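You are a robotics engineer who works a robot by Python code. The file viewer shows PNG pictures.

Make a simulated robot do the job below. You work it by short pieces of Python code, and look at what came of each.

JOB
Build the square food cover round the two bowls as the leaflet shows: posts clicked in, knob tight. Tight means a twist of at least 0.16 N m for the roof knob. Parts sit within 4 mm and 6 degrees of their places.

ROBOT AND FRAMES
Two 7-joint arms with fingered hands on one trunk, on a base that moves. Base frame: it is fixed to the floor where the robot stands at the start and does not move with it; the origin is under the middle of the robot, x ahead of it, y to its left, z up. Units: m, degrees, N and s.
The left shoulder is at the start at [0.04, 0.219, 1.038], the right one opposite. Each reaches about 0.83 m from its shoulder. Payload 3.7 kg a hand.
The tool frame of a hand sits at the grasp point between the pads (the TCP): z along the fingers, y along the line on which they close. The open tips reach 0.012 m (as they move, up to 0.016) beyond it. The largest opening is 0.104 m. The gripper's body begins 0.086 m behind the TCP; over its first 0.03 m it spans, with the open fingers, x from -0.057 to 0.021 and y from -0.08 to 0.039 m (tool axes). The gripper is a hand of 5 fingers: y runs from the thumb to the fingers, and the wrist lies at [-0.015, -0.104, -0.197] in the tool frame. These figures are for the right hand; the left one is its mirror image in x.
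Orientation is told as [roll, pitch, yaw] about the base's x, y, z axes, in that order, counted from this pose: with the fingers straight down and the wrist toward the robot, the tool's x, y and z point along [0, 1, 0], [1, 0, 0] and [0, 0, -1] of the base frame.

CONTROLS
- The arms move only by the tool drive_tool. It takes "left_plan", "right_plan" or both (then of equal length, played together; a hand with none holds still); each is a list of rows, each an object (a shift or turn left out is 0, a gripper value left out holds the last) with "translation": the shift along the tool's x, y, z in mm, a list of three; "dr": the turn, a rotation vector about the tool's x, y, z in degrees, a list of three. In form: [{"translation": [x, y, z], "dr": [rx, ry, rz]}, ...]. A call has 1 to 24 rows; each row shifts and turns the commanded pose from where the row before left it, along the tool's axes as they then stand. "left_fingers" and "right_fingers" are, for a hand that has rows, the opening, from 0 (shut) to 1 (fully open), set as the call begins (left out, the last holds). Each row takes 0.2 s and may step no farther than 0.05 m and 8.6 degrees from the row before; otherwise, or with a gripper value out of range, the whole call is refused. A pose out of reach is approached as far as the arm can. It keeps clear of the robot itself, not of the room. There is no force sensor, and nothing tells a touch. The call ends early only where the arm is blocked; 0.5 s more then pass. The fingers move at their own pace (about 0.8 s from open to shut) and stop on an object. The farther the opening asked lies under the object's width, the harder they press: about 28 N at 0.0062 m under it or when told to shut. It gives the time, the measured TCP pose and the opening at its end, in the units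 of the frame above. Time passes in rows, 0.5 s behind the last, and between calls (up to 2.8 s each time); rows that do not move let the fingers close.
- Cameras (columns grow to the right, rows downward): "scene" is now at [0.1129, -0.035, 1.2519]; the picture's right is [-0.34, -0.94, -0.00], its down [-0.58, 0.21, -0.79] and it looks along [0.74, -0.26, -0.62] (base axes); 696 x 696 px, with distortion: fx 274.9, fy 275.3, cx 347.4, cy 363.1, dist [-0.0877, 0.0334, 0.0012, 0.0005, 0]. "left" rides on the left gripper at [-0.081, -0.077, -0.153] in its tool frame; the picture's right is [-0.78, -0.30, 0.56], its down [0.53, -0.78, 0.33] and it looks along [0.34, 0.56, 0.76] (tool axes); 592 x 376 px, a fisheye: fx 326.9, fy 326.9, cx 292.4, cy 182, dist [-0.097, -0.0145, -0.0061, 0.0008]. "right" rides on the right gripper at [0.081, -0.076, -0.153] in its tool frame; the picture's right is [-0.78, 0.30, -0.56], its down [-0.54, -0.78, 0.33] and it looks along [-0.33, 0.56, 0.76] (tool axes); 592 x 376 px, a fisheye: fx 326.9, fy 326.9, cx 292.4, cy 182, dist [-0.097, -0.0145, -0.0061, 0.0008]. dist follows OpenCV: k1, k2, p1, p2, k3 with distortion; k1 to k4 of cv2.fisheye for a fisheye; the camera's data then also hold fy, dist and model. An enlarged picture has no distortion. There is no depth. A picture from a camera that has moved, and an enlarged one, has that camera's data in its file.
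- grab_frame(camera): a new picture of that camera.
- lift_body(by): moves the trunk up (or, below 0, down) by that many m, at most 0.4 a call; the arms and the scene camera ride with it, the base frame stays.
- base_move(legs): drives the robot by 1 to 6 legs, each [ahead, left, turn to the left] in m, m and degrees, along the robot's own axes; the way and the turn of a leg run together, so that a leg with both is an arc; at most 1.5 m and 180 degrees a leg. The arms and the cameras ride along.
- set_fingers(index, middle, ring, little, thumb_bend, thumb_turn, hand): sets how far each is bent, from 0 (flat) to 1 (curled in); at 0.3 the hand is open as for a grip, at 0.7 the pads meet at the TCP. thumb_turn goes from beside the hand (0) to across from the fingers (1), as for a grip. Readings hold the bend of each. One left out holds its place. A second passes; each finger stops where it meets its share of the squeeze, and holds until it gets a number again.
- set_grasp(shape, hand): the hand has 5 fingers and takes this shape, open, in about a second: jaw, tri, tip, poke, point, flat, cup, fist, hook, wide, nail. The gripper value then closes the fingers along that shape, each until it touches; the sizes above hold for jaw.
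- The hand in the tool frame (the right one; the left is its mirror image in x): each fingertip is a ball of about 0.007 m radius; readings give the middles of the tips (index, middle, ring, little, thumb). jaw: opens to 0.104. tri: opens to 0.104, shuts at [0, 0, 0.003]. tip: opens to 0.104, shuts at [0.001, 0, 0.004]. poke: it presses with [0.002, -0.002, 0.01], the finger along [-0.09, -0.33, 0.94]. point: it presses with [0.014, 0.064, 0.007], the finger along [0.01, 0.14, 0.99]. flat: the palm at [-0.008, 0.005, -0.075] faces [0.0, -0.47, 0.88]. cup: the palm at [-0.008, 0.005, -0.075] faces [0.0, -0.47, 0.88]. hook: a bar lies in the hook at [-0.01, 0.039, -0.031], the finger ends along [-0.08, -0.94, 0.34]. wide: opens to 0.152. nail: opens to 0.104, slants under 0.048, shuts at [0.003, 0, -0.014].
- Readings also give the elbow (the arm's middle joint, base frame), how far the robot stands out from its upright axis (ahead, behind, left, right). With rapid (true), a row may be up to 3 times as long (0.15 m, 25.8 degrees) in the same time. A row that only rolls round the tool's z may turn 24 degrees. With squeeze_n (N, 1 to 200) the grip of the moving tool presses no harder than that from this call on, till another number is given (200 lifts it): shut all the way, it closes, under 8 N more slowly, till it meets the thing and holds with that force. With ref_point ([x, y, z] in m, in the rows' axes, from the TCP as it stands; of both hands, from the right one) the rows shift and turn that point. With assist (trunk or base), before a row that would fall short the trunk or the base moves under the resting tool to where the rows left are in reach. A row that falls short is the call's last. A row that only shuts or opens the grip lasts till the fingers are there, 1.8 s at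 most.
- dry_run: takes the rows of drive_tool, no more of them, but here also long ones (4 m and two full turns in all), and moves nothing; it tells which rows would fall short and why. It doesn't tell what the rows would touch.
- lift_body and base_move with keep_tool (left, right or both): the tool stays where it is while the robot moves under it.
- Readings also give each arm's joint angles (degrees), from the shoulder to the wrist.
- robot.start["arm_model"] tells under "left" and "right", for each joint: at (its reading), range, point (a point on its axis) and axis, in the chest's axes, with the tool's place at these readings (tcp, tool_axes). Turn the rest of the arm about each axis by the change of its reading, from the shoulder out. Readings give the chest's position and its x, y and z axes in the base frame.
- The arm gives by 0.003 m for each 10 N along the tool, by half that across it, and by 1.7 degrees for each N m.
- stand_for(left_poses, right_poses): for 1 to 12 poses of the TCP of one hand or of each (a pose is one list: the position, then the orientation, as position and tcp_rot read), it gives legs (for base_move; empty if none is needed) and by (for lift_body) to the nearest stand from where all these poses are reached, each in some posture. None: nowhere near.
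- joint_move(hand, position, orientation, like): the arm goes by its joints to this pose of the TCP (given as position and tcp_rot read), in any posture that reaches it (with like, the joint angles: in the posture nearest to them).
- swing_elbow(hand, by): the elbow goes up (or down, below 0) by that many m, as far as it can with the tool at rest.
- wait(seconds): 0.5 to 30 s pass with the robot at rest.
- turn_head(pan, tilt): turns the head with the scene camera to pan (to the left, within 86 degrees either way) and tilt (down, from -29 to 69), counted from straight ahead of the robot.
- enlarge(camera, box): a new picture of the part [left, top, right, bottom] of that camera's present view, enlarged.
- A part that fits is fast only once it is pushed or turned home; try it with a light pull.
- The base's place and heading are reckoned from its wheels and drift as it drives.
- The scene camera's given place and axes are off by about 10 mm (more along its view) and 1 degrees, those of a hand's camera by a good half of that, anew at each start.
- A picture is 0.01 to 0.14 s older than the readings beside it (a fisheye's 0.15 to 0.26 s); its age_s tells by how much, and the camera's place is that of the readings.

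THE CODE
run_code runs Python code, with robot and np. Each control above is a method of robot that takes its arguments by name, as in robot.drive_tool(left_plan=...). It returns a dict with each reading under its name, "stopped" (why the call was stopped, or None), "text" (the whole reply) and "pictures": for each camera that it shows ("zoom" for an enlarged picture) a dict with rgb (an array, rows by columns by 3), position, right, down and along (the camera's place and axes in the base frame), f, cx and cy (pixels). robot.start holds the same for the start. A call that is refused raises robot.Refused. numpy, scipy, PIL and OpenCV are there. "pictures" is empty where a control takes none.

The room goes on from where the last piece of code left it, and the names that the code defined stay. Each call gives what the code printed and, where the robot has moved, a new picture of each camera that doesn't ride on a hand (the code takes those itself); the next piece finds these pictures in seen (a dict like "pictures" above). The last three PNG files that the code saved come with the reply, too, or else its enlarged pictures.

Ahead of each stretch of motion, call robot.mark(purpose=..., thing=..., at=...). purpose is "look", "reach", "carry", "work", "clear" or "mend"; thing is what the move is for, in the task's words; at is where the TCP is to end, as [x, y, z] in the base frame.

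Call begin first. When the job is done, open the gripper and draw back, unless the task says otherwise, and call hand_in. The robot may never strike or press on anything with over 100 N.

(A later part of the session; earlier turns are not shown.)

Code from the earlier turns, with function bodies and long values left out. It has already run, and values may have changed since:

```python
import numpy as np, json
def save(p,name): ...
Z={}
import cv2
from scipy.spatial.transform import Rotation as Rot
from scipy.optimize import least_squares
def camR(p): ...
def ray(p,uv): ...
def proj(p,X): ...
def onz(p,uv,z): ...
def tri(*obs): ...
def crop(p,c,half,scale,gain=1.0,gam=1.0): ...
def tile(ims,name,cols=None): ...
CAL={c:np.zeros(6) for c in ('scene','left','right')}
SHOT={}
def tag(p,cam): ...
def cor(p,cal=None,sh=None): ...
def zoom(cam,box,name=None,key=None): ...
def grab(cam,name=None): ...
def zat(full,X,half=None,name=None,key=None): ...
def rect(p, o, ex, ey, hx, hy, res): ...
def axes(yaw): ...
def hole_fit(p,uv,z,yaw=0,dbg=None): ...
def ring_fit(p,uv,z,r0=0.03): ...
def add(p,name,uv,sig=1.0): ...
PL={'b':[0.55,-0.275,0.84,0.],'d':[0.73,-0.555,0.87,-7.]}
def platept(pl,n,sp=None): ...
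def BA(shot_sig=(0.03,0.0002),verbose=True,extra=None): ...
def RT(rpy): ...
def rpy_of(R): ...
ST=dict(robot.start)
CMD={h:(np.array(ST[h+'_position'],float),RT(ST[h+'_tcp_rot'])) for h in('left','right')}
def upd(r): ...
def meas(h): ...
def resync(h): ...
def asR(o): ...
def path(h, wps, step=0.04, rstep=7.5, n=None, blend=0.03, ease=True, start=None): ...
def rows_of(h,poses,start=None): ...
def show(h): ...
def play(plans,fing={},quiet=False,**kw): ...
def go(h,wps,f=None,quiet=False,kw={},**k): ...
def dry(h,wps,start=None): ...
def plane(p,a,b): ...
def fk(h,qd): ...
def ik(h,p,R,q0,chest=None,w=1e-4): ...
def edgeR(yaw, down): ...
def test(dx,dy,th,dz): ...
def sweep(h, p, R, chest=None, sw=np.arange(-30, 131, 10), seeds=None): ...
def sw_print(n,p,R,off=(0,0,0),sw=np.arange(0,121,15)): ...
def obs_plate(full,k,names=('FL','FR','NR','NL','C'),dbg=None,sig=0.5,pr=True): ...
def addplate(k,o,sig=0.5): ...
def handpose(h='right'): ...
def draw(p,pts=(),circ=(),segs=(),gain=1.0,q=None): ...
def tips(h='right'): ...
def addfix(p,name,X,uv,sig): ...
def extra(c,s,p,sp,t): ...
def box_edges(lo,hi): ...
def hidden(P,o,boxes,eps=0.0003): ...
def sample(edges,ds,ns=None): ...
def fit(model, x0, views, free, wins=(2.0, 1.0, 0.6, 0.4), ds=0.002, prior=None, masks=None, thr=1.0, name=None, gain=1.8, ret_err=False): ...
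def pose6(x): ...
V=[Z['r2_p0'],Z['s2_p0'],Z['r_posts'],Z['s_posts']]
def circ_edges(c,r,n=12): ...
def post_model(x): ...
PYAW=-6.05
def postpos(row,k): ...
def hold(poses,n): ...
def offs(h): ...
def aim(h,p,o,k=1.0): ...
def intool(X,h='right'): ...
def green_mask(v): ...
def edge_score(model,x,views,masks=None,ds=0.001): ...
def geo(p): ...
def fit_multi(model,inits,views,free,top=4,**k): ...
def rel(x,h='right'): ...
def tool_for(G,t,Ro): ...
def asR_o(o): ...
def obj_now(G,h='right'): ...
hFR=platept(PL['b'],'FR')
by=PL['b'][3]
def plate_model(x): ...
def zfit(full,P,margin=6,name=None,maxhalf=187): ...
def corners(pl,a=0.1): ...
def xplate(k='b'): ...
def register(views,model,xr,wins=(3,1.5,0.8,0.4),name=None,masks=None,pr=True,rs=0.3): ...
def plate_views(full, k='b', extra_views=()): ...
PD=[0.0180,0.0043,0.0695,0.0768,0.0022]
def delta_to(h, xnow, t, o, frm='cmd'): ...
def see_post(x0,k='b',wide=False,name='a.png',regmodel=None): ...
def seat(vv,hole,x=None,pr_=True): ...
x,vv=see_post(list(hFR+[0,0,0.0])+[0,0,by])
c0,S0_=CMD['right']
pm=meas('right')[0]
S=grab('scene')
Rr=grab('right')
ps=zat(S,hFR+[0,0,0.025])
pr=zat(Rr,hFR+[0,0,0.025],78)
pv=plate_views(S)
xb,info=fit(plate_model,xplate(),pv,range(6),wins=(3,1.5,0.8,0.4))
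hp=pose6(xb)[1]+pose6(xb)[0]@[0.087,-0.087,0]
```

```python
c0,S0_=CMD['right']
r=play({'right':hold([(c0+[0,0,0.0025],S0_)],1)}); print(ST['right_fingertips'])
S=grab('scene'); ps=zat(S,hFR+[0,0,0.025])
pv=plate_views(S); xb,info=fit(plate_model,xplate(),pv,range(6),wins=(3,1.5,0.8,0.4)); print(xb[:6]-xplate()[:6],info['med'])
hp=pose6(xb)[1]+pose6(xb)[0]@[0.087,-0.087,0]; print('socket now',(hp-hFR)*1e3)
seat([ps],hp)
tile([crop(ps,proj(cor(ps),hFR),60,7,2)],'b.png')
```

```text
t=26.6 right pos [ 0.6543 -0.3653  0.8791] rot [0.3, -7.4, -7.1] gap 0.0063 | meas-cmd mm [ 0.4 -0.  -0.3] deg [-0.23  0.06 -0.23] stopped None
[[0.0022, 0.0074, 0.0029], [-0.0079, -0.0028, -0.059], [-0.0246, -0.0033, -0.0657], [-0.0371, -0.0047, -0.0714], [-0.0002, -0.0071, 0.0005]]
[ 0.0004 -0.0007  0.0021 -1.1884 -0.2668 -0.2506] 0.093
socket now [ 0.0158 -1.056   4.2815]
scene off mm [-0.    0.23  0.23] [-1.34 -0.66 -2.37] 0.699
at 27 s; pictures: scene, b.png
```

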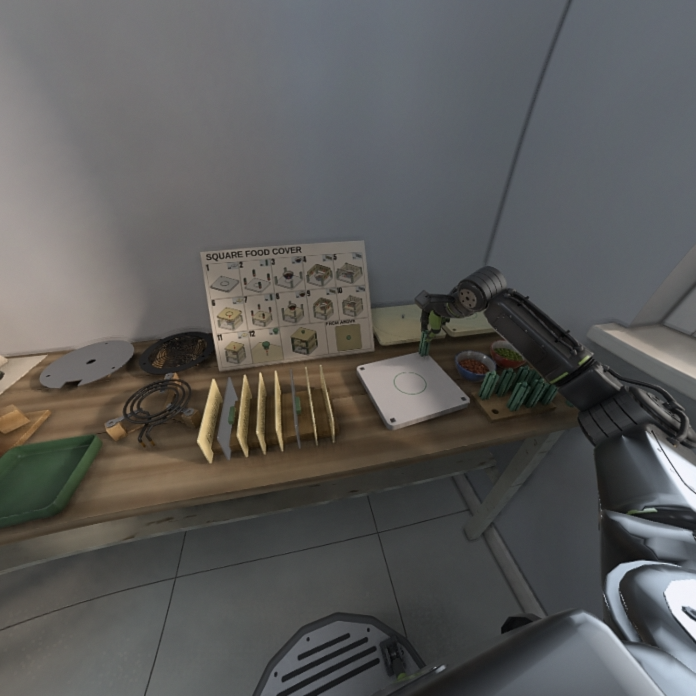

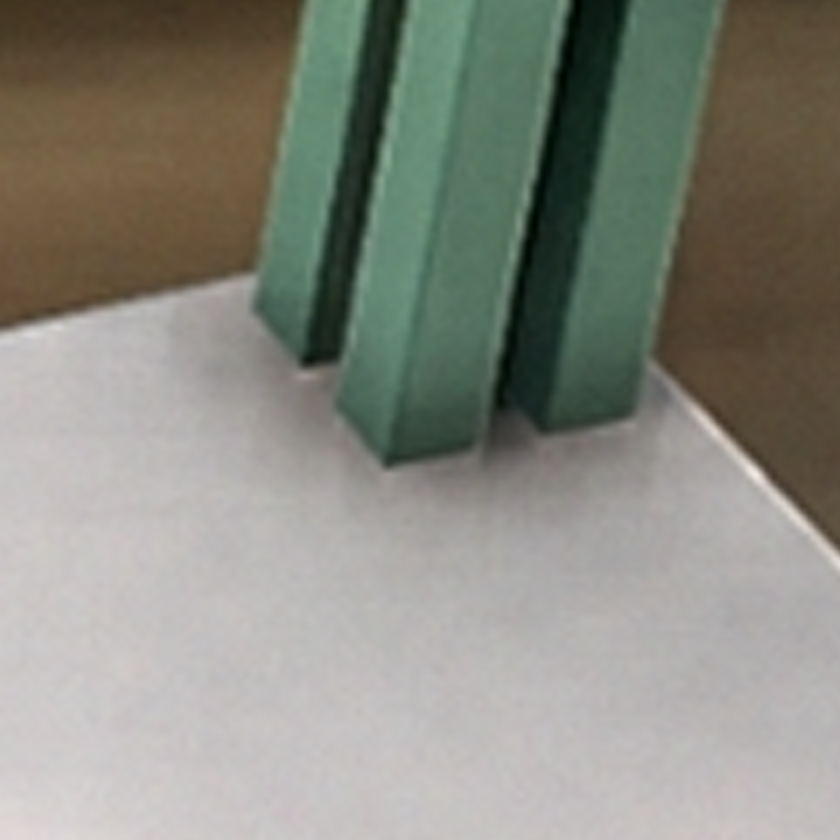

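```python
Rt=RT([0.3,-7.4,-6.8]); pt=np.array([0.6537,-0.3642,0.8881]); Ro=asR_o([-0.15,0.2,0.95])
GP=(Rt.T@(np.array([0.6555,-0.3637,0.8309])-pt),Rt.T@Ro); print(GP, GP[0]+GP[1]@[0,0,0.055])
robot.mark(purpose='clear',thing='first post',at=[0.654,-0.365,0.93])
c0,S0_=CMD['right']
r=play({'right':[(c0+[0,0,-0.0025],S0_),(c0+[0,0,-0.005],S0_)]})
r=play({'right':[CMD['right']]},{'right':0.32}); print(ST['right_fingertips'])
# grasp pose: hand leaned 7 degrees back, post a little toward the index
def post_grasp(xp,dz=0.0):
    yaw=xp[5]-3; R=Rot.from_euler('z',yaw,degrees=True).as_matrix()@RT([0,-7,0])
    mid=np.array(xp[:3])+[0,0,0.054+dz]
    return mid-R@np.array([0.0003,0.0015,0.004]),R
g=postpos(0,1); w=post_grasp(list(g)+[0,0,PYAW],0.036); c0,S0_=CMD['right']
robot.mark(purpose='reach',thing='second post',at=[float(v) for v in post_grasp(list(g)+[0,0,PYAW])[0]])
r=play({'right':hold(path('right',[(c0+[0,0,0.055],S0_),(w[0]+[0.02,0.01,0.03],w[1]),w],step=0.04),2)},{'right':0.29}); print(ST['right_fingertips'])
def see_pick(g,name='a.png'):
    Rr=grab('right'); pr=zat(Rr,g+[0,0,0.05],75)
    inits=[np.array(list(g+[dx,dy,0])+[0,0,PYAW]+PD) for dx in np.arange(-.003,.0031,.001) for dy in np.arange(-.003,.0031,.001)]
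    x,info=fit_multi(post_model,inits,[pr],[0,1,5],wins=(1,0.6,0.4),top=3,name=name); print('post seen',x[:6],((x[:3]-g)*1e3).round(1),info['score'])
    return x
xp=see_pick(g)
```

```text
(array([ 0.0004, -0.0057,  0.0569]), array([[ 0.1342,  0.9909,  0.0083],
       [ 0.9822, -0.1341,  0.1319],
       [ 0.1318, -0.0096, -0.9912]])) [0.0009 0.0016 0.0024]
t=27.5 right pos [ 0.6526 -0.3656  0.8751] rot [0.4, -7.6, -7.3] gap 0.0063 | meas-cmd mm [-1.3 -0.3  0.7] deg [-0.16 -0.15 -0.42] stopped None
t=29.0 right pos [ 0.653  -0.3642  0.8748] rot [0.4, -7.3, -7.1] gap 0.0465 | meas-cmd mm [-0.9  1.1  0.4] deg [-0.12  0.14 -0.22] stopped None
[[-0.001, 0.034, 0.0041], [-0.0089, -0.0039, -0.0468], [-0.0245, -0.0066, -0.0555], [-0.0356, -0.0079, -0.0621], [-0.0003, -0.0255, 0.0026]]
t=32.1 right pos [ 0.4299 -0.4648  0.9056] rot [0.0, -7.0, -8.9] gap 0.0266 | meas-cmd mm [0.7 0.8 0.6] deg [-0.   -0.    0.15] stopped None
[[0.0004, 0.0221, 0.0045], [-0.008, -0.0034, -0.0467], [-0.0245, -0.0066, -0.0555], [-0.0356, -0.0079, -0.0621], [0.0001, -0.0229, 0.0035]]
post seen [ 0.4341 -0.4632  0.8112  0.      0.     -6.0789] [3.  2.5 0. ] 0.682
at 32 s; pictures: scene, a.png
```

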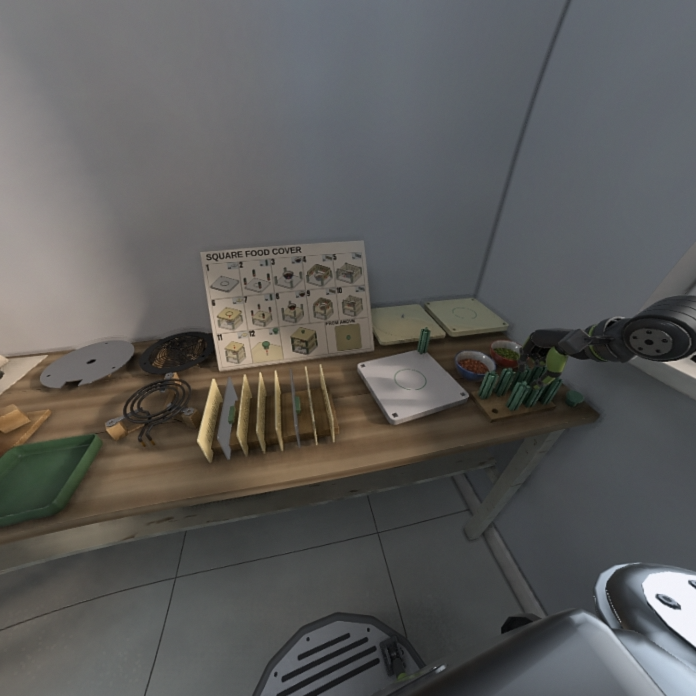

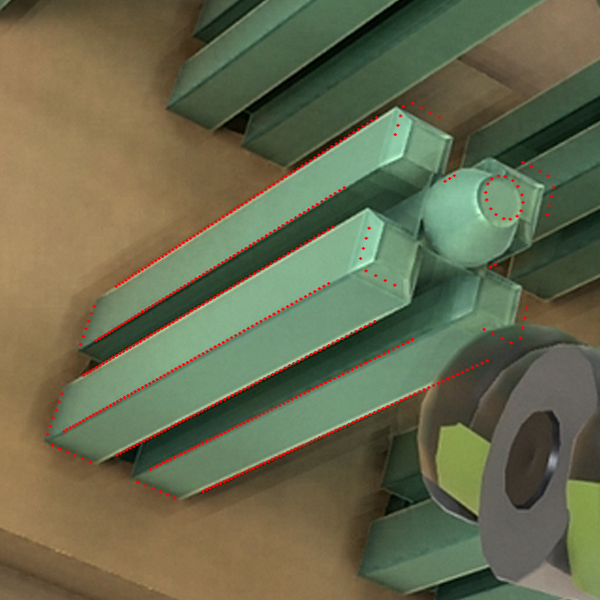

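```python
S=grab('scene'); pv=plate_views(S)
inits=[xplate()+np.r_[dx,dy,0,0,0,a,np.zeros(6)] for dx in np.arange(0,.0161,.002) for dy in np.arange(-.012,.0061,.002) for a in (-2,0,2)]
xb,info=fit_multi(plate_model,inits,pv,[0,1,5],wins=(3,1.5,0.8,0.4),top=2,name='a.png'); print(xb[:6]-xplate()[:6],info)
ps=zat(S,g+[0,0,0.04],None,'b.png')
y,info=fit(post_model,list(g)+[0,0,PYAW]+PD,[ps],[0,1,5],wins=(1.5,1,0.6,0.4)); print(y[:6],info)
Rr=grab('right','c.png'); pr=zat(Rr,g+[0,0,0.05],75); y,info=fit(post_model,xp,[pr],range(6),wins=(1,0.6,0.4)); print(y[:6],info)
print(ST['right_joint angles'],ST['right_elbow'],ST['chest position'])
```

```text
[ 0.012  -0.009   0.      0.      0.      1.1231] {'med': 0.114, 'n': [858], 'sd': array([0.    , 0.    , 0.0211]), 'score': 0.931}
[ 0.4312 -0.4634  0.8112  0.      0.     -6.9139] {'med': 0.067, 'n': [277], 'sd': array([0.0001, 0.0001, 0.2339])}
[ 0.4345 -0.4635  0.8102  0.0295 -0.1532 -6.0814] {'med': 0.03, 'n': [263], 'sd': array([0.0001, 0.0001, 0.0003, 0.0797, 0.0973, 0.1376])}
[51.9, 113.7, -54.1, 116.6, 86.8, -42.0, 23.7] [0.0087, -0.4761, 1.1159] [0.0508, 0.0404, 1.0366]
at 32 s; pictures: a.png, b.png, c.png
```

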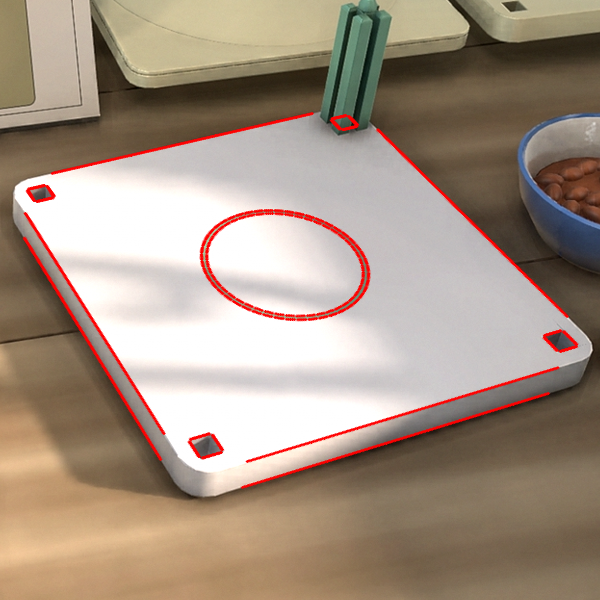

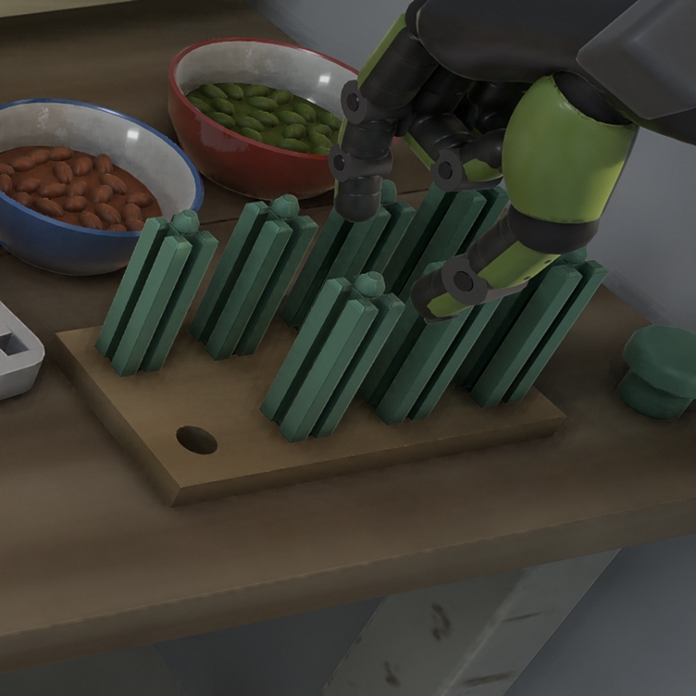

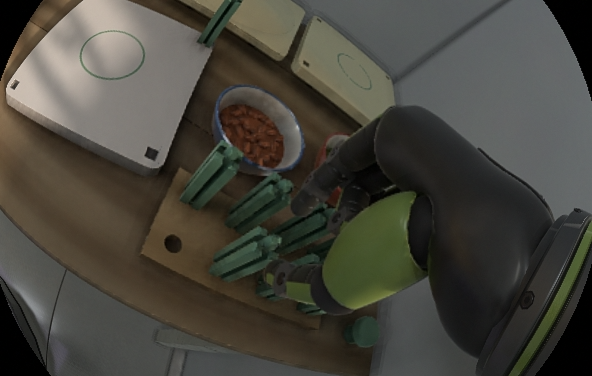

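```python
def set_plate(k,x): PL[k]=[float(x[0]),float(x[1]),float(x[2]),float(x[5])]
set_plate('b',xb); by=PL['b'][3]
def descend_pick(xp):
    w=post_grasp(xp); w=aim('right',w[0],w[1],0.5); c0,S0_=CMD['right']
    play({'right':hold(path('right',[((w[0][0],w[0][1],c0[2]-0.008),w[1]),w],step=0.015,blend=0.006),1)})
    e=meas('right')[0]-post_grasp(xp)[0]; print('grasp err mm',(e*1e3).round(1)); return e
e=descend_pick(xp)
g=xp[:3].copy(); xq=see_pick(g); print((meas('right')[0]-post_grasp(xq)[0])*1e3)
```

```text
t=33.2 right pos [ 0.4319 -0.4631  0.8703] rot [0.0, -7.0, -8.9] gap 0.0266 | meas-cmd mm [0.1 0.5 1.6] deg [-0.   -0.    0.25] stopped None
grasp err mm [-0.2  0.1  1.3]
post seen [ 0.4326 -0.4635  0.8112  0.      0.     -6.1119] [-1.5 -0.3  0. ] 0.615
[1.3065 0.3875 1.2866]
at 33 s; pictures: scene, a.png
```

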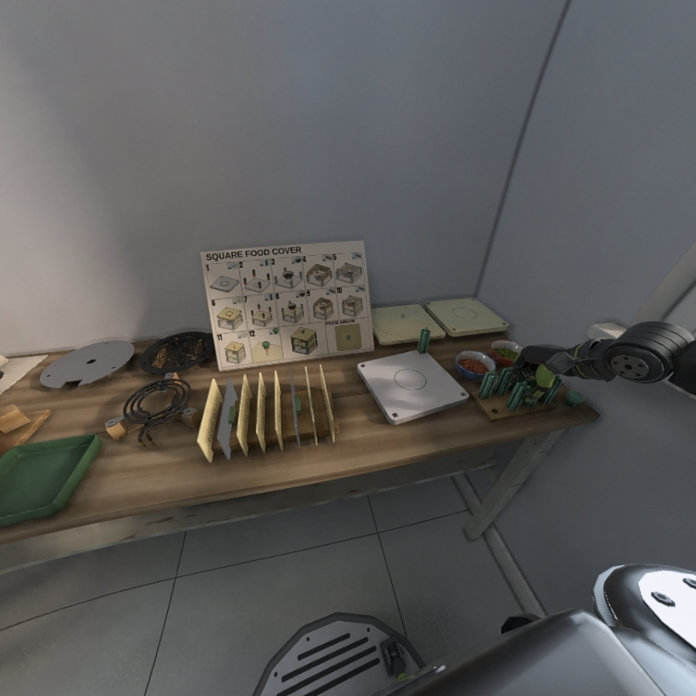

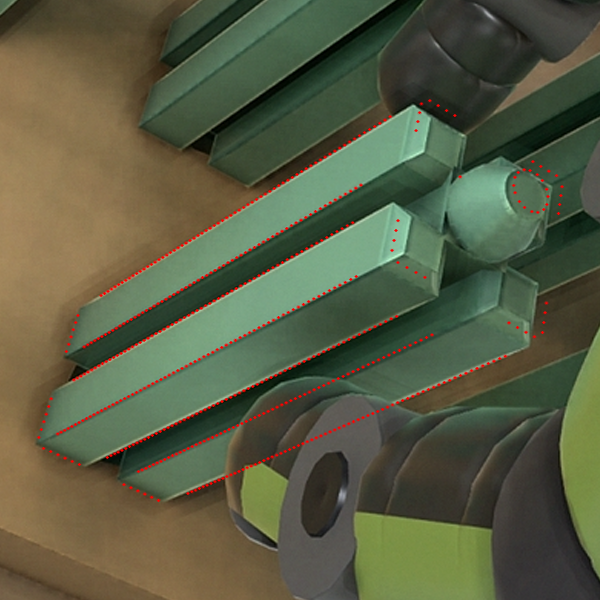

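```python
def pick_and_carry(g,hole,yaw,via,thing,hov=0.017):
    play({'right':[CMD['right']]},{'right':0.0},squeeze_n=200)
    c0,S0_=CMD['right']; w=tool_for(GP,hole+[0,0,hov],[0,0,yaw])
    robot.mark(purpose='carry',thing=thing,at=[float(v) for v in tool_for(GP,hole,[0,0,yaw])[0]])
    up=[(c0+[0,0,0.005],S0_),(c0+[0,0,0.014],S0_)]
    wps=[(c0+[0,0,via[0]],S0_)]+[tool_for(GP,v,[0,0,yaw]) for v in via[1:]]+[(w[0]+[0,0,0.02],w[1]),w]
    play({'right':hold(up+path('right',wps,start=up[-1],step=0.04),2)})
    x,vv=see_post(obj_now(GP),KEY[0],wide=True); print('post - socket mm',((x[:3]-hole)*1e3).round(2),x[3:6].round(2)); return x,vv
KEY=['b']
hFL=platept(PL['b'],'FL')
x,vv=pick_and_carry(g,hFL,by,[0.05,[0.435,-0.38,0.87],[0.60,-0.24,0.87]],'second post')
```

```text
t=34.7 right pos [ 0.432  -0.463   0.8705] rot [0.0, -7.0, -8.9] gap 0.0077 | meas-cmd mm [0.2 0.6 1.8] deg [-0.   -0.    0.25] stopped None
t=39.0 right pos [ 0.6626 -0.1986  0.892 ] rot [0.3, -7.8, -6.0] gap 0.0043 | meas-cmd mm [-0.2  1.4 -0.8] deg [-0.2  -0.2  -0.13] stopped None
reg scene seen-ref mm [-0.2  0.3  0.3] deg [ 0.02 -0.07  0.06] 0.084 [852]
reg right seen-ref mm [-2.8  2.4  2. ] deg [ 1.05 -0.32  0.52] 0.072 [112, 93, 131]
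right [ 0.6688 -0.203   0.832  -3.5345  1.9351 -3.3847] 0.685 | scene says along ray mm 2.5 miss [0.7, 0.7] 0.57
post - socket mm [ 4.43 -4.2  12.42] [-3.53  1.94 -3.38]
at 39 s; pictures: scene, a.png
```

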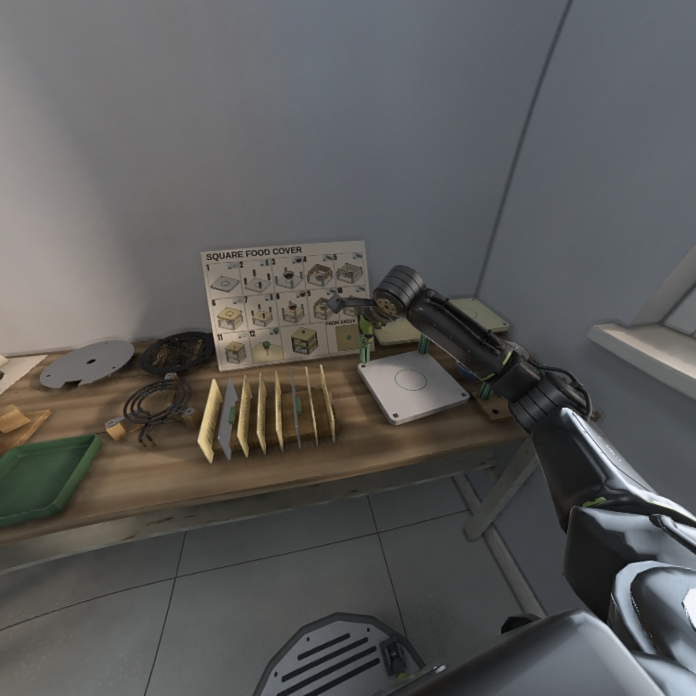

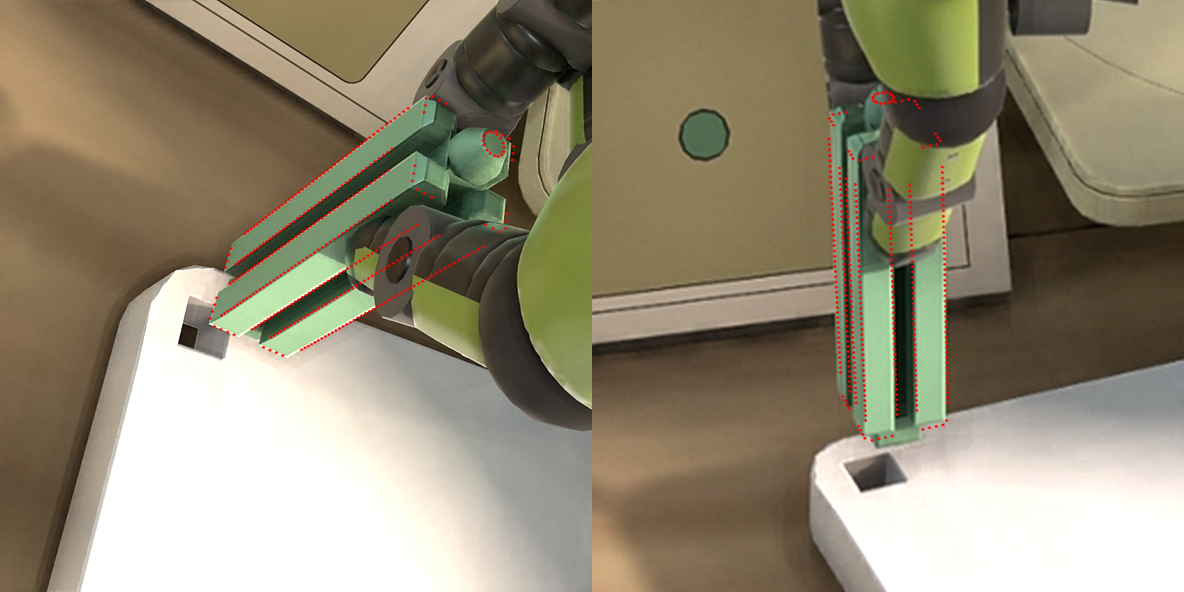

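```python
import inspect
def fit(model,x0,views,free,wins=(2.0,1.0,0.6,0.4),ds=0.002,prior=None,masks=None,thr=1.0,name=None,gain=1.6):
    x=np.array(x0,float); free=list(free); qs=[cor(v) for v in views]
    ims=[cv2.GaussianBlur(np.sqrt(v['rgb'].astype(np.float32))*16,(0,0),0.8) for v in views]
    for w in wins:
        R,t,E,B=model(x); P,D,ns=sample(E,ds); data=[]
        for k,(q,im) in enumerate(zip(qs,ims)):
            W=P@R.T+t; vis=~hidden(P,R.T@(q['position']-t),B)&((W-q['position'])@q['along']>0.02); uv=proj(q,W); tv=proj(q,W+D@R.T*1e-4)-uv; ln=np.linalg.norm(tv,axis=1); tv/=ln[:,None]; nv=tv[:,::-1]*[1,-1]
            sc=np.linalg.norm(proj(q,W+np.cross(D@R.T,(W-q['position'])/np.linalg.norm(W-q['position'],axis=1)[:,None])*1e-3)-uv,axis=1)
            H,Wd=im.shape[:2]; ins=vis&(uv[:,0]>0)&(uv[:,0]<Wd)&(uv[:,1]>0)&(uv[:,1]<H); s=np.median(sc[ins]) if ins.any() else 1.0
            wp=max(2.0,w*s); vis&=(uv[:,0]>wp+3)&(uv[:,0]<Wd-wp-3)&(uv[:,1]>wp+3)&(uv[:,1]<H-wp-3)
            if masks is not None and masks[k] is not None: vis&=masks[k](W,uv)
            idx=np.where(vis)[0]
            if len(idx)==0: data.append((idx,uv[idx],nv[idx],s)); continue
            r=np.arange(-wp-1,wp+1.01,0.5); pr=0
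            for a in (-2,0,2):
                U=(uv[idx,None]+r[None,:,None]*nv[idx,None]+a*tv[idx,None]).astype(np.float32); pr=pr+cv2.remap(im,U[...,0],U[...,1],cv2.INTER_LINEAR)/3
            g=np.linalg.norm(pr[:,2:]-pr[:,:-2],axis=2); rr=r[1:-1]; gw=g*np.exp(-0.5*(rr/wp)**2)
            pk=(g[:,1:-1]>=g[:,:-2])&(g[:,1:-1]>=g[:,2:]); j=(gw[:,1:-1]*pk).argmax(1)+1; I=np.arange(len(j)); ok=pk[I,j-1]&(g[I,j]>thr*3)
            den=g[I,j-1]-2*g[I,j]+g[I,j+1]; off=rr[j]+0.25*(g[I,j-1]-g[I,j+1])/np.where(np.abs(den)<1e-6,-1e-6,den)
            data.append((idx[ok],(uv[idx]+off[:,None]*nv[idx])[ok],nv[idx][ok],s))
        c=max(0.15,w/4); dims_fixed=max(free)<6; P0=P
        def f(y,raw=False):
            z=x.copy(); z[free]=y
            if dims_fixed: R,t=pose6(z); P=P0@R.T+t
            else: R,t,E,B=model(z); P=sample(E,ds,ns)[0]@R.T+t
            o=np.concatenate([((np.atleast_2d(proj(q,P[i]))-u)*n).sum(1)/s for q,(i,u,n,s) in zip(qs,data) if len(i)])
            if raw: return o
            o=np.sign(o)*c*np.sqrt(np.log1p((o/c)**2))
            return o if prior is None else np.concatenate([o,np.array(prior(z))])
        so=least_squares(f,x[free],x_scale='jac'); x[free]=so.x
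    err=np.median(np.abs(f(so.x,True))); sd=np.sqrt(np.diag(np.linalg.pinv(so.jac.T@so.jac)))*0.3
    if name: tile([overlay(model,x,v,gain) for v in views],name,min(3,len(views)))
    return x,dict(med=round(float(err),3),n=[len(d[0]) for d in data],sd=sd.round(5))
def overlay(model,x,v,gain=1.6,ds=0.0015,size=600):
    R,t,E,B=model(x); P,D,ns=sample(E,ds); q=cor(v); W=P@R.T+t; vis=~hidden(P,R.T@(q['position']-t),B)&((W-q['position'])@q['along']>0.02); uv=proj(q,W[vis]); im=np.clip(v['rgb']*gain,0,255).astype(np.uint8); H=im.shape[0]
    uv=uv[(uv>0).all(1)&(uv<H).all(1)]
    if len(uv)==0: return im
    h=min(H/2,(uv.max(0)-uv.min(0)).max()/2+30); c=np.clip((uv.max(0)+uv.min(0))/2,h,H-h); s=size/2/h; im=np.ascontiguousarray(crop({'rgb':im},c,h,s))
    for u in (uv-c+h)*s: cv2.circle(im,(int(u[0]*16),int(u[1]*16)),12,(255,0,0),-1,cv2.LINE_AA,4)
    return im
def register(views,model,xr,wins=(4,2,1,0.6,0.4),name=None,masks=None,pr=True,rs=0.1):
    xr=np.array(xr,float); v=views[0]; SHOT.pop(v['shot'],None)
    x,info=fit(model,xr,views,range(6),wins=wins,name=name,masks=masks,gain=1.1,prior=lambda z:np.concatenate([(z[:3]-xr[:3])/0.003*0.5,(z[3:6]-xr[3:6])/rs*0.5]))
    Ra,ta=pose6(x); Rb,tb=pose6(xr); dR=Rb@Ra.T; q=cor(v)
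    Rn=dR@camR(q); pn=dR@(q['position']-ta)+tb; R=camR(v)
    SHOT[v['shot']]=np.concatenate([Rot.from_matrix(R.T@Rn).as_rotvec(),R.T@(pn-v['position'])])-CAL[v['cam']]
    if pr: print('reg',v['cam'],'seen-ref mm',((ta-tb)*1e3).round(1),'deg',(x[3:6]-xr[3:6]).round(2),info['med'],info['n'])
    return dR,ta,tb
def plate_views(full,k='b',extra_views=()):
    q=cor(full); out=list(extra_views)
    if full['cam']=='scene': return out+[zfit(full,corners(PL[k]))]
    H,W=full['rgb'].shape[:2]; got=[]
    for n in ('FL','FR','NR','NL','C',(-1,0),(0,1),(0,-1),(1,0)):
        ex,ey=axes(PL[k][3]); X=platept(PL[k],n) if isinstance(n,str) else np.array(PL[k][:3])+0.09*(n[0]*ex+n[1]*ey); u,v=proj(q,X)
        if 0<u<W and 0<v<H+20 and (X-q['position'])@q['along']>0.03 and all(np.hypot(u-a,v-b)>90 for a,b in got): out.append(zat(full,X,75)); got.append((u,v))
    return out
Rr=vv[3]; register(plate_views(Rr,'b',[vv[0]]),plate_model,xplate(),name='b.png')
x,vv=see_post(x); print((x[:3]-hFL)*1e3,x[3:6])
```

```text
reg right seen-ref mm [-1.5  1.7 -0.3] deg [0.03 0.05 0.15] 0.061 [109, 131, 171, 213, 176]
reg scene seen-ref mm [-0.2  0.4  0.3] deg [ 0.02 -0.06  0.05] 0.081 [850]
reg right seen-ref mm [-1.5  1.7 -0.2] deg [0.03 0.03 0.15] 0.059 [111, 125, 169, 216, 174]
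right [ 0.6671 -0.2023  0.8356 -2.9692  1.0106 -2.998 ] 0.599 | scene says along ray mm 3.6 miss [0.3, 0.3] 0.642
[ 2.8128 -3.5295 15.7933] [-2.9692  1.0106 -2.998 ]
at 39 s; pictures: b.png, a.png
```

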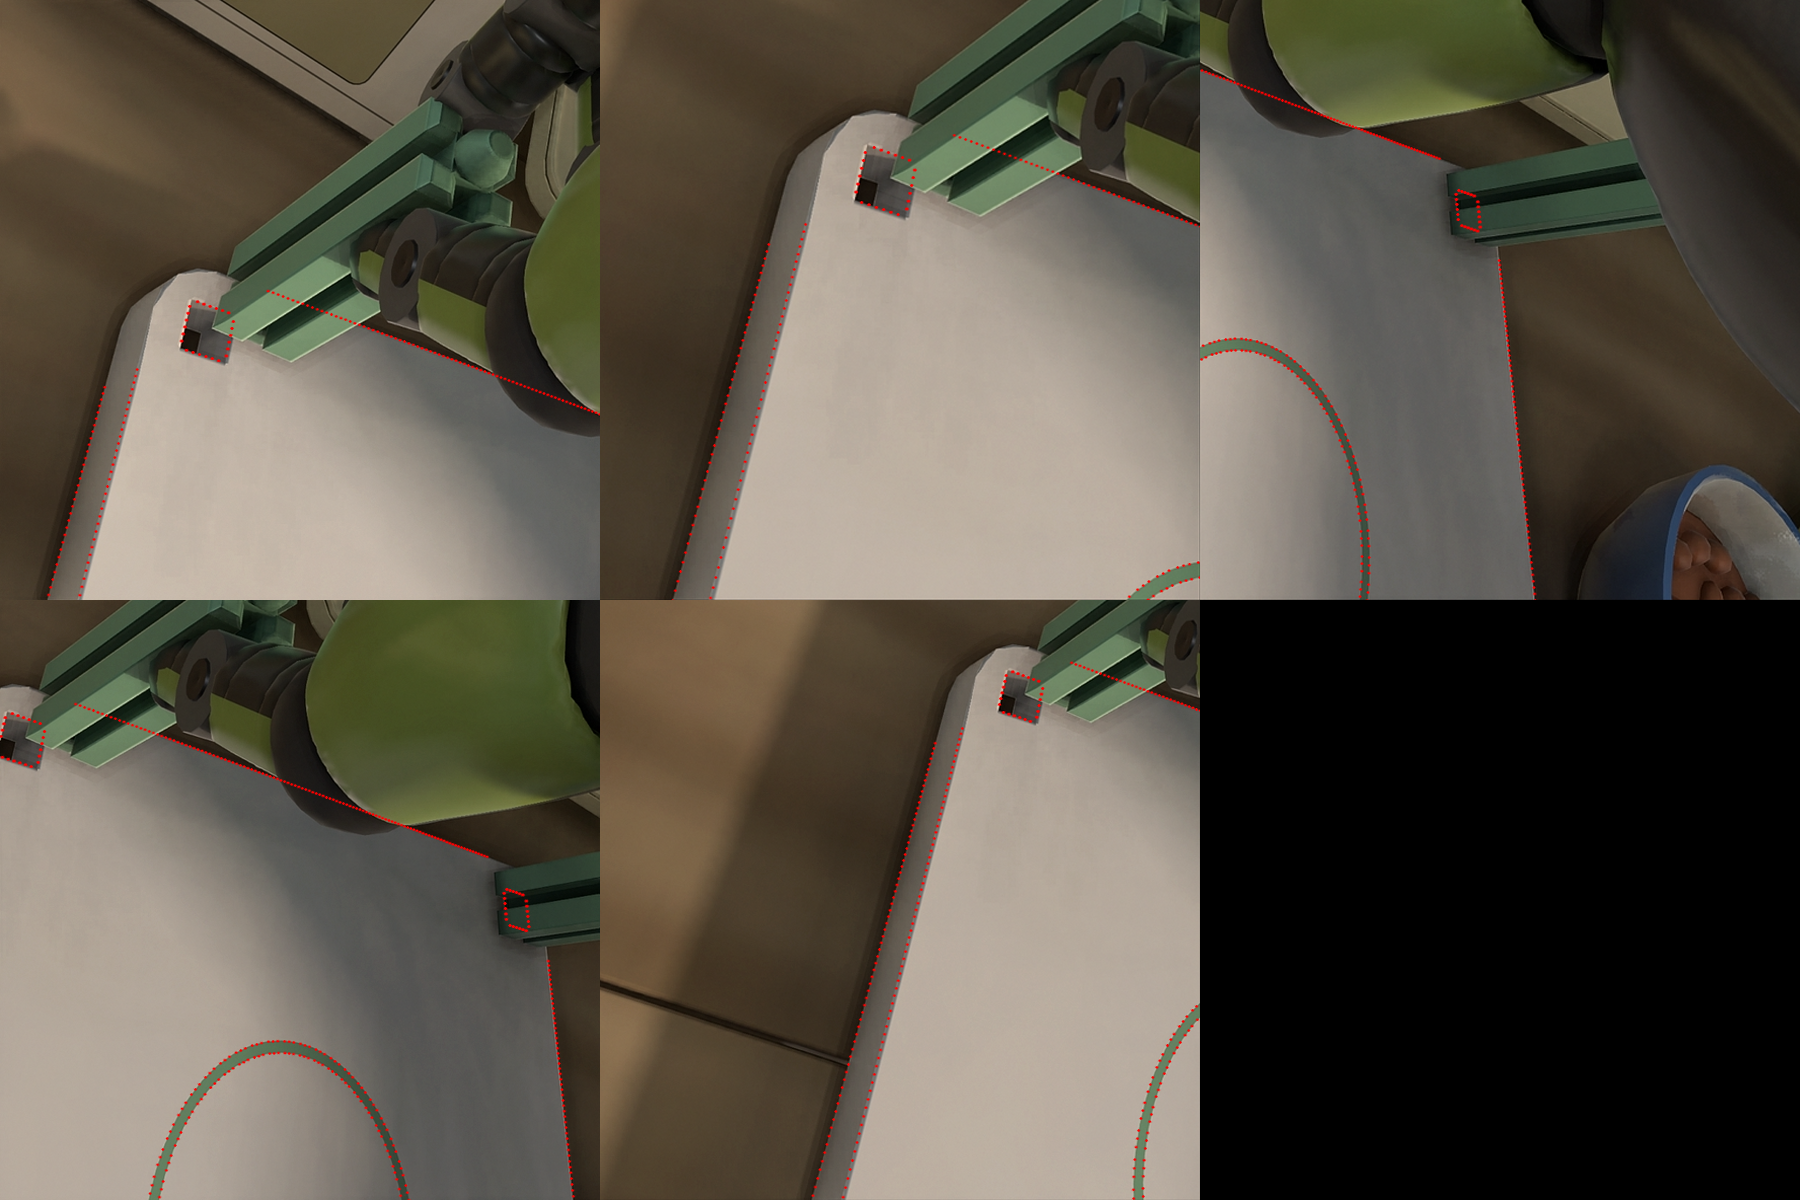

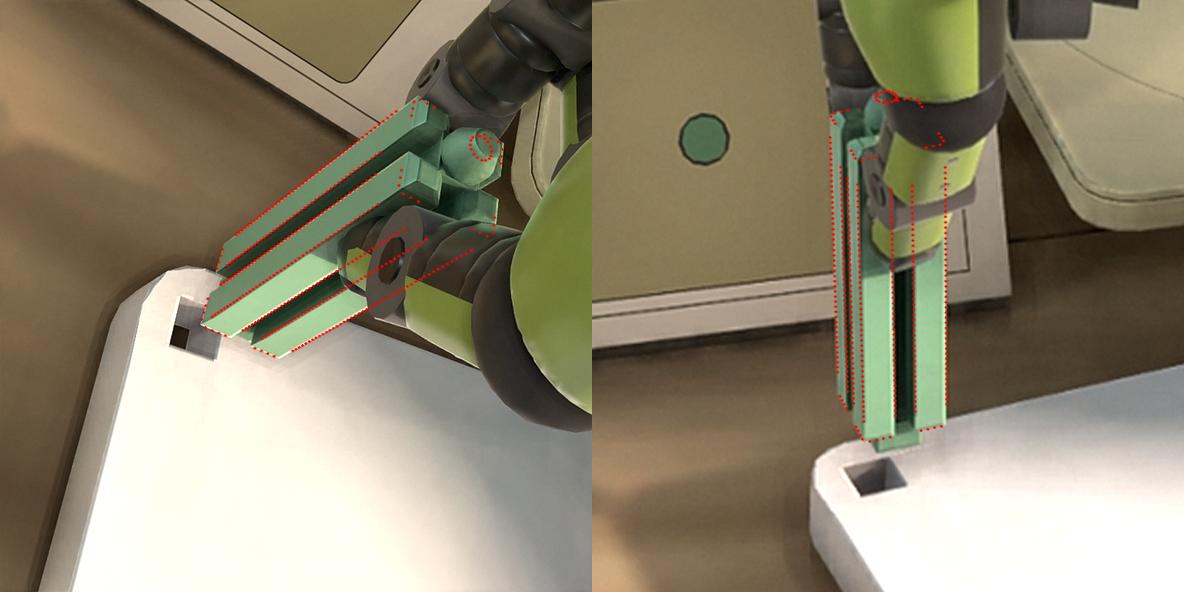

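```python
def post_model(x):
    # 6 width, 7 groove, 8 rib height, 9 peg tip height, 10 tip radius, 11 chamfer start, 12 chamfer inset
    w,g,h,h1,c=x[6]/2,x[7]/2,x[8],x[11],x[12]; A=lambda *v:np.array(v,float)
    E=[];B=[((-.004,-.004,0),(.004,.004,h-0.001)),((-.003,-.003,h-0.001),(.003,.003,x[9]-0.002))]
    for sx in(1,-1):
        for sy in(1,-1):
            B.append(((min(sx*g,sx*w),min(sy*g,sy*w),0),(max(sx*g,sx*w),max(sy*g,sy*w),h1)))
            B.append(((min(sx*c,sx*w),min(sy*c,sy*w),0),(max(sx*c,sx*w),max(sy*c,sy*w),h)))
            for a,b,hh in((w,w,h),(w,g,h1),(g,w,h1)): E.append((A(sx*a,sy*b,0),A(sx*a,sy*b,hh)))
            for rep in range(2):
                for z,gg in((0,g),(h,c)): E+=[(A(sx*w,sy*gg,z),A(sx*w,sy*w,z)),(A(sx*gg,sy*w,z),A(sx*w,sy*w,z))]
            E+=[(A(sx*c,sy*c,h),A(sx*c,sy*w,h)),(A(sx*c,sy*c,h),A(sx*w,sy*c,h))]
    E+=circ_edges((0,0,x[9]),x[10],12)
    return (*pose6(x),E,B)
PD=[0.018,0.0043,0.0698,0.0768,0.0022,0.067,0.0037]
def polish(model,x,views,free,pert,wins=(0.8,0.5,0.3),rounds=2,**k):
    x,info=fit(model,x,views,free,wins=wins,**k); s=edge_score(model,x,views)
    for _ in range(rounds):
        imp=False
        for d in pert(x):
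            y,i2=fit(model,d,views,free,wins=wins,**k); s2=edge_score(model,y,views)
            if s2>s+0.002: x,info,s,imp=y,i2,s2,True
        if not imp: break
    info['score']=round(float(s),3); return x,info
def tilt_pert(v,angs=(-2,2)):
    def f(x):
        R,t=pose6(x); d=t-cor(v)['position']; a=np.cross(d,R[:,2]); a/=np.linalg.norm(a); out=[]
        for an in angs:
            y=x.copy(); y[3:6]=(Rot.from_rotvec(a*np.radians(an))*Rot.from_matrix(R)).as_euler('xyz',degrees=True); out.append(y)
        return out
    return f
pr=vv[0]; y=np.array(list(x[:6])+PD); y[:3]=[0.6671,-0.2023,0.8356]
y,info=polish(post_model,y,[pr],range(6),tilt_pert(pr,(-2,-1,1,2))); print(y[:6],info)
y,info=fit(post_model,y,[pr],list(range(6))+[7,8,9,10,12],wins=(0.5,0.3),name='a.png',gain=1.3); print(y,info)
```

```text
[ 0.6668 -0.202   0.8361 -2.3521  1.8773 -2.9597] {'med': 0.04, 'n': [277], 'sd': array([0.0001, 0.0001, 0.0003, 0.0961, 0.1356, 0.1907]), 'score': 0.567}
[ 0.6667 -0.2019  0.8365 -2.1202  2.2088 -2.9344  0.018   0.0044  0.0691  0.0761  0.0022  0.067   0.0037] {'med': 0.047, 'n': [281], 'sd': array([0.0003, 0.0003, 0.0006, 0.2571, 0.3449, 0.1926, 0.0001, 0.0007, 0.0007, 0.0001, 0.0001])}
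at 39 s; pictures: a.png
```

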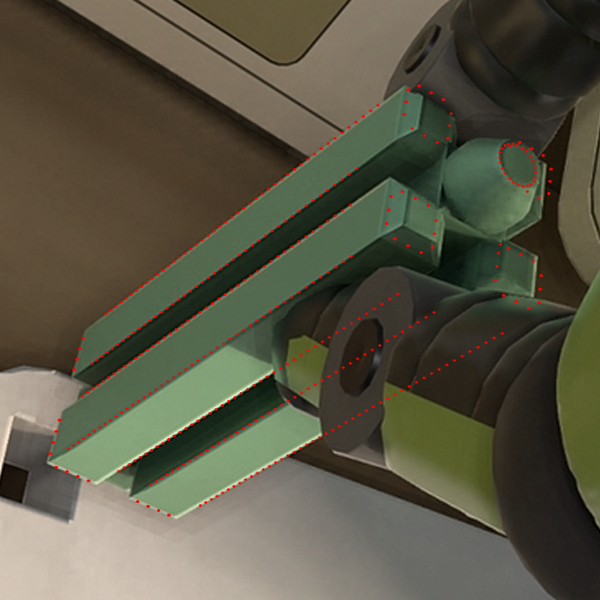

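```python
Rr=grab('right'); top=pose6(y)[1]+pose6(y)[0]@[0,0,0.07]; p=zat(Rr,top,49); tile([crop(p,proj(cor(p),top),160,2.5,2.5),crop(Z['r2_p0'],(385,245),70,5.7,2.2)],'a.png')
```

```text
at 39 s; pictures: a.png
```

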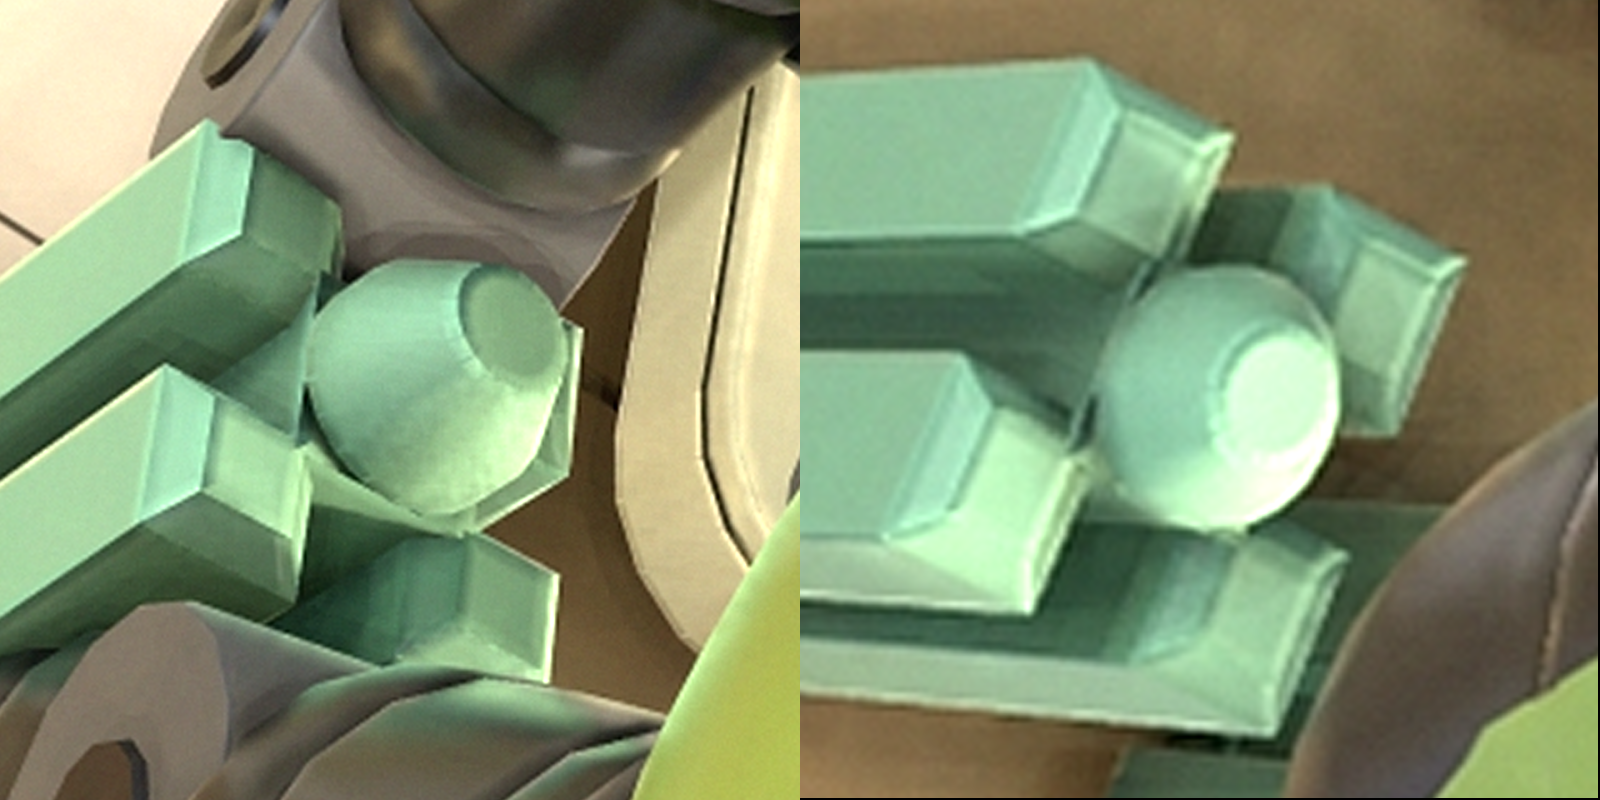

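```python
def post_model(x):
    # 6 width, 7 groove, 8 rib top, 9 peg tip height, 10 tip radius, 11 chamfer start, 12 chamfer inset
    w,g,h,h1,d=x[6]/2,x[7]/2,x[8],x[11],x[12]; A=lambda *v:np.array(v,float); a,b=g+d,w-d
    E=[];B=[((-.004,-.004,0),(.004,.004,h-0.001)),((-.003,-.003,h-0.001),(.003,.003,x[9]-0.002))]
    for sx in(1,-1):
        for sy in(1,-1):
            B.append(((min(sx*g,sx*w),min(sy*g,sy*w),0),(max(sx*g,sx*w),max(sy*g,sy*w),h1)))
            B.append(((min(sx*a,sx*b),min(sy*a,sy*b),0),(max(sx*a,sx*b),max(sy*a,sy*b),h)))
            for u,v in((w,w),(w,g),(g,w)): E.append((A(sx*u,sy*v,0),A(sx*u,sy*v,h1)))
            for z in(0,0,0,h1,h1): E+=[(A(sx*w,sy*g,z),A(sx*w,sy*w,z)),(A(sx*g,sy*w,z),A(sx*w,sy*w,z))]
            for u in(a,b): E+=[(A(sx*u,sy*a,h),A(sx*u,sy*b,h)),(A(sx*a,sy*u,h),A(sx*b,sy*u,h))]
    E+=circ_edges((0,0,x[9]),x[10],12)
    return (*pose6(x),E,B)
PD=[0.018,0.0044,0.0705,0.077,0.0022,0.0678,0.001]
xs=np.array([0.4359,-0.4207,0.8112,0,0,-6.1]+PD)
xs,info=fit(post_model,xs,V,[0,1,2,5,6,7,8,9,10,11,12],wins=(0.6,0.4,0.3),name='b.png'); print(xs,info)
PD=list(xs[6:])
y=np.array(list(y[:6])+PD); y,info=polish(post_model,y,[pr,p],range(6),tilt_pert(pr,(-2,-1,1,2))); print(y[:6],info)
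y2,info=fit(post_model,y,[pr,p],list(range(6))+[7,8,9,10,11,12],wins=(0.4,0.3),name='a.png',gain=1.3); print(y2,info)
```

```text
[ 0.4359 -0.4205  0.8115  0.      0.     -6.1524  0.0181  0.0043  0.0701  0.0771  0.0021  0.0685  0.0014] {'med': 0.123, 'n': [352, 362, 373, 362], 'sd': array([0.    , 0.    , 0.0001, 0.0785, 0.    , 0.    , 0.0001, 0.0001, 0.    , 0.0001, 0.    ])}
[ 0.6671 -0.2023  0.8359 -2.1662  2.0836 -2.8953] {'med': 0.055, 'n': [329, 183], 'sd': array([0.0001, 0.0001, 0.0002, 0.071 , 0.0901, 0.1328]), 'score': 0.544}
[ 0.667  -0.2023  0.8357 -2.1679  2.0913 -2.9324  0.0181  0.0044  0.0704  0.0772  0.0022  0.0688  0.0013] {'med': 0.05, 'n': [331, 187], 'sd': array([0.0002, 0.0002, 0.0005, 0.1348, 0.1673, 0.1331, 0.0001, 0.0004, 0.0004, 0.0001, 0.0004, 0.    ])}
at 39 s; pictures: b.png, a.png
```

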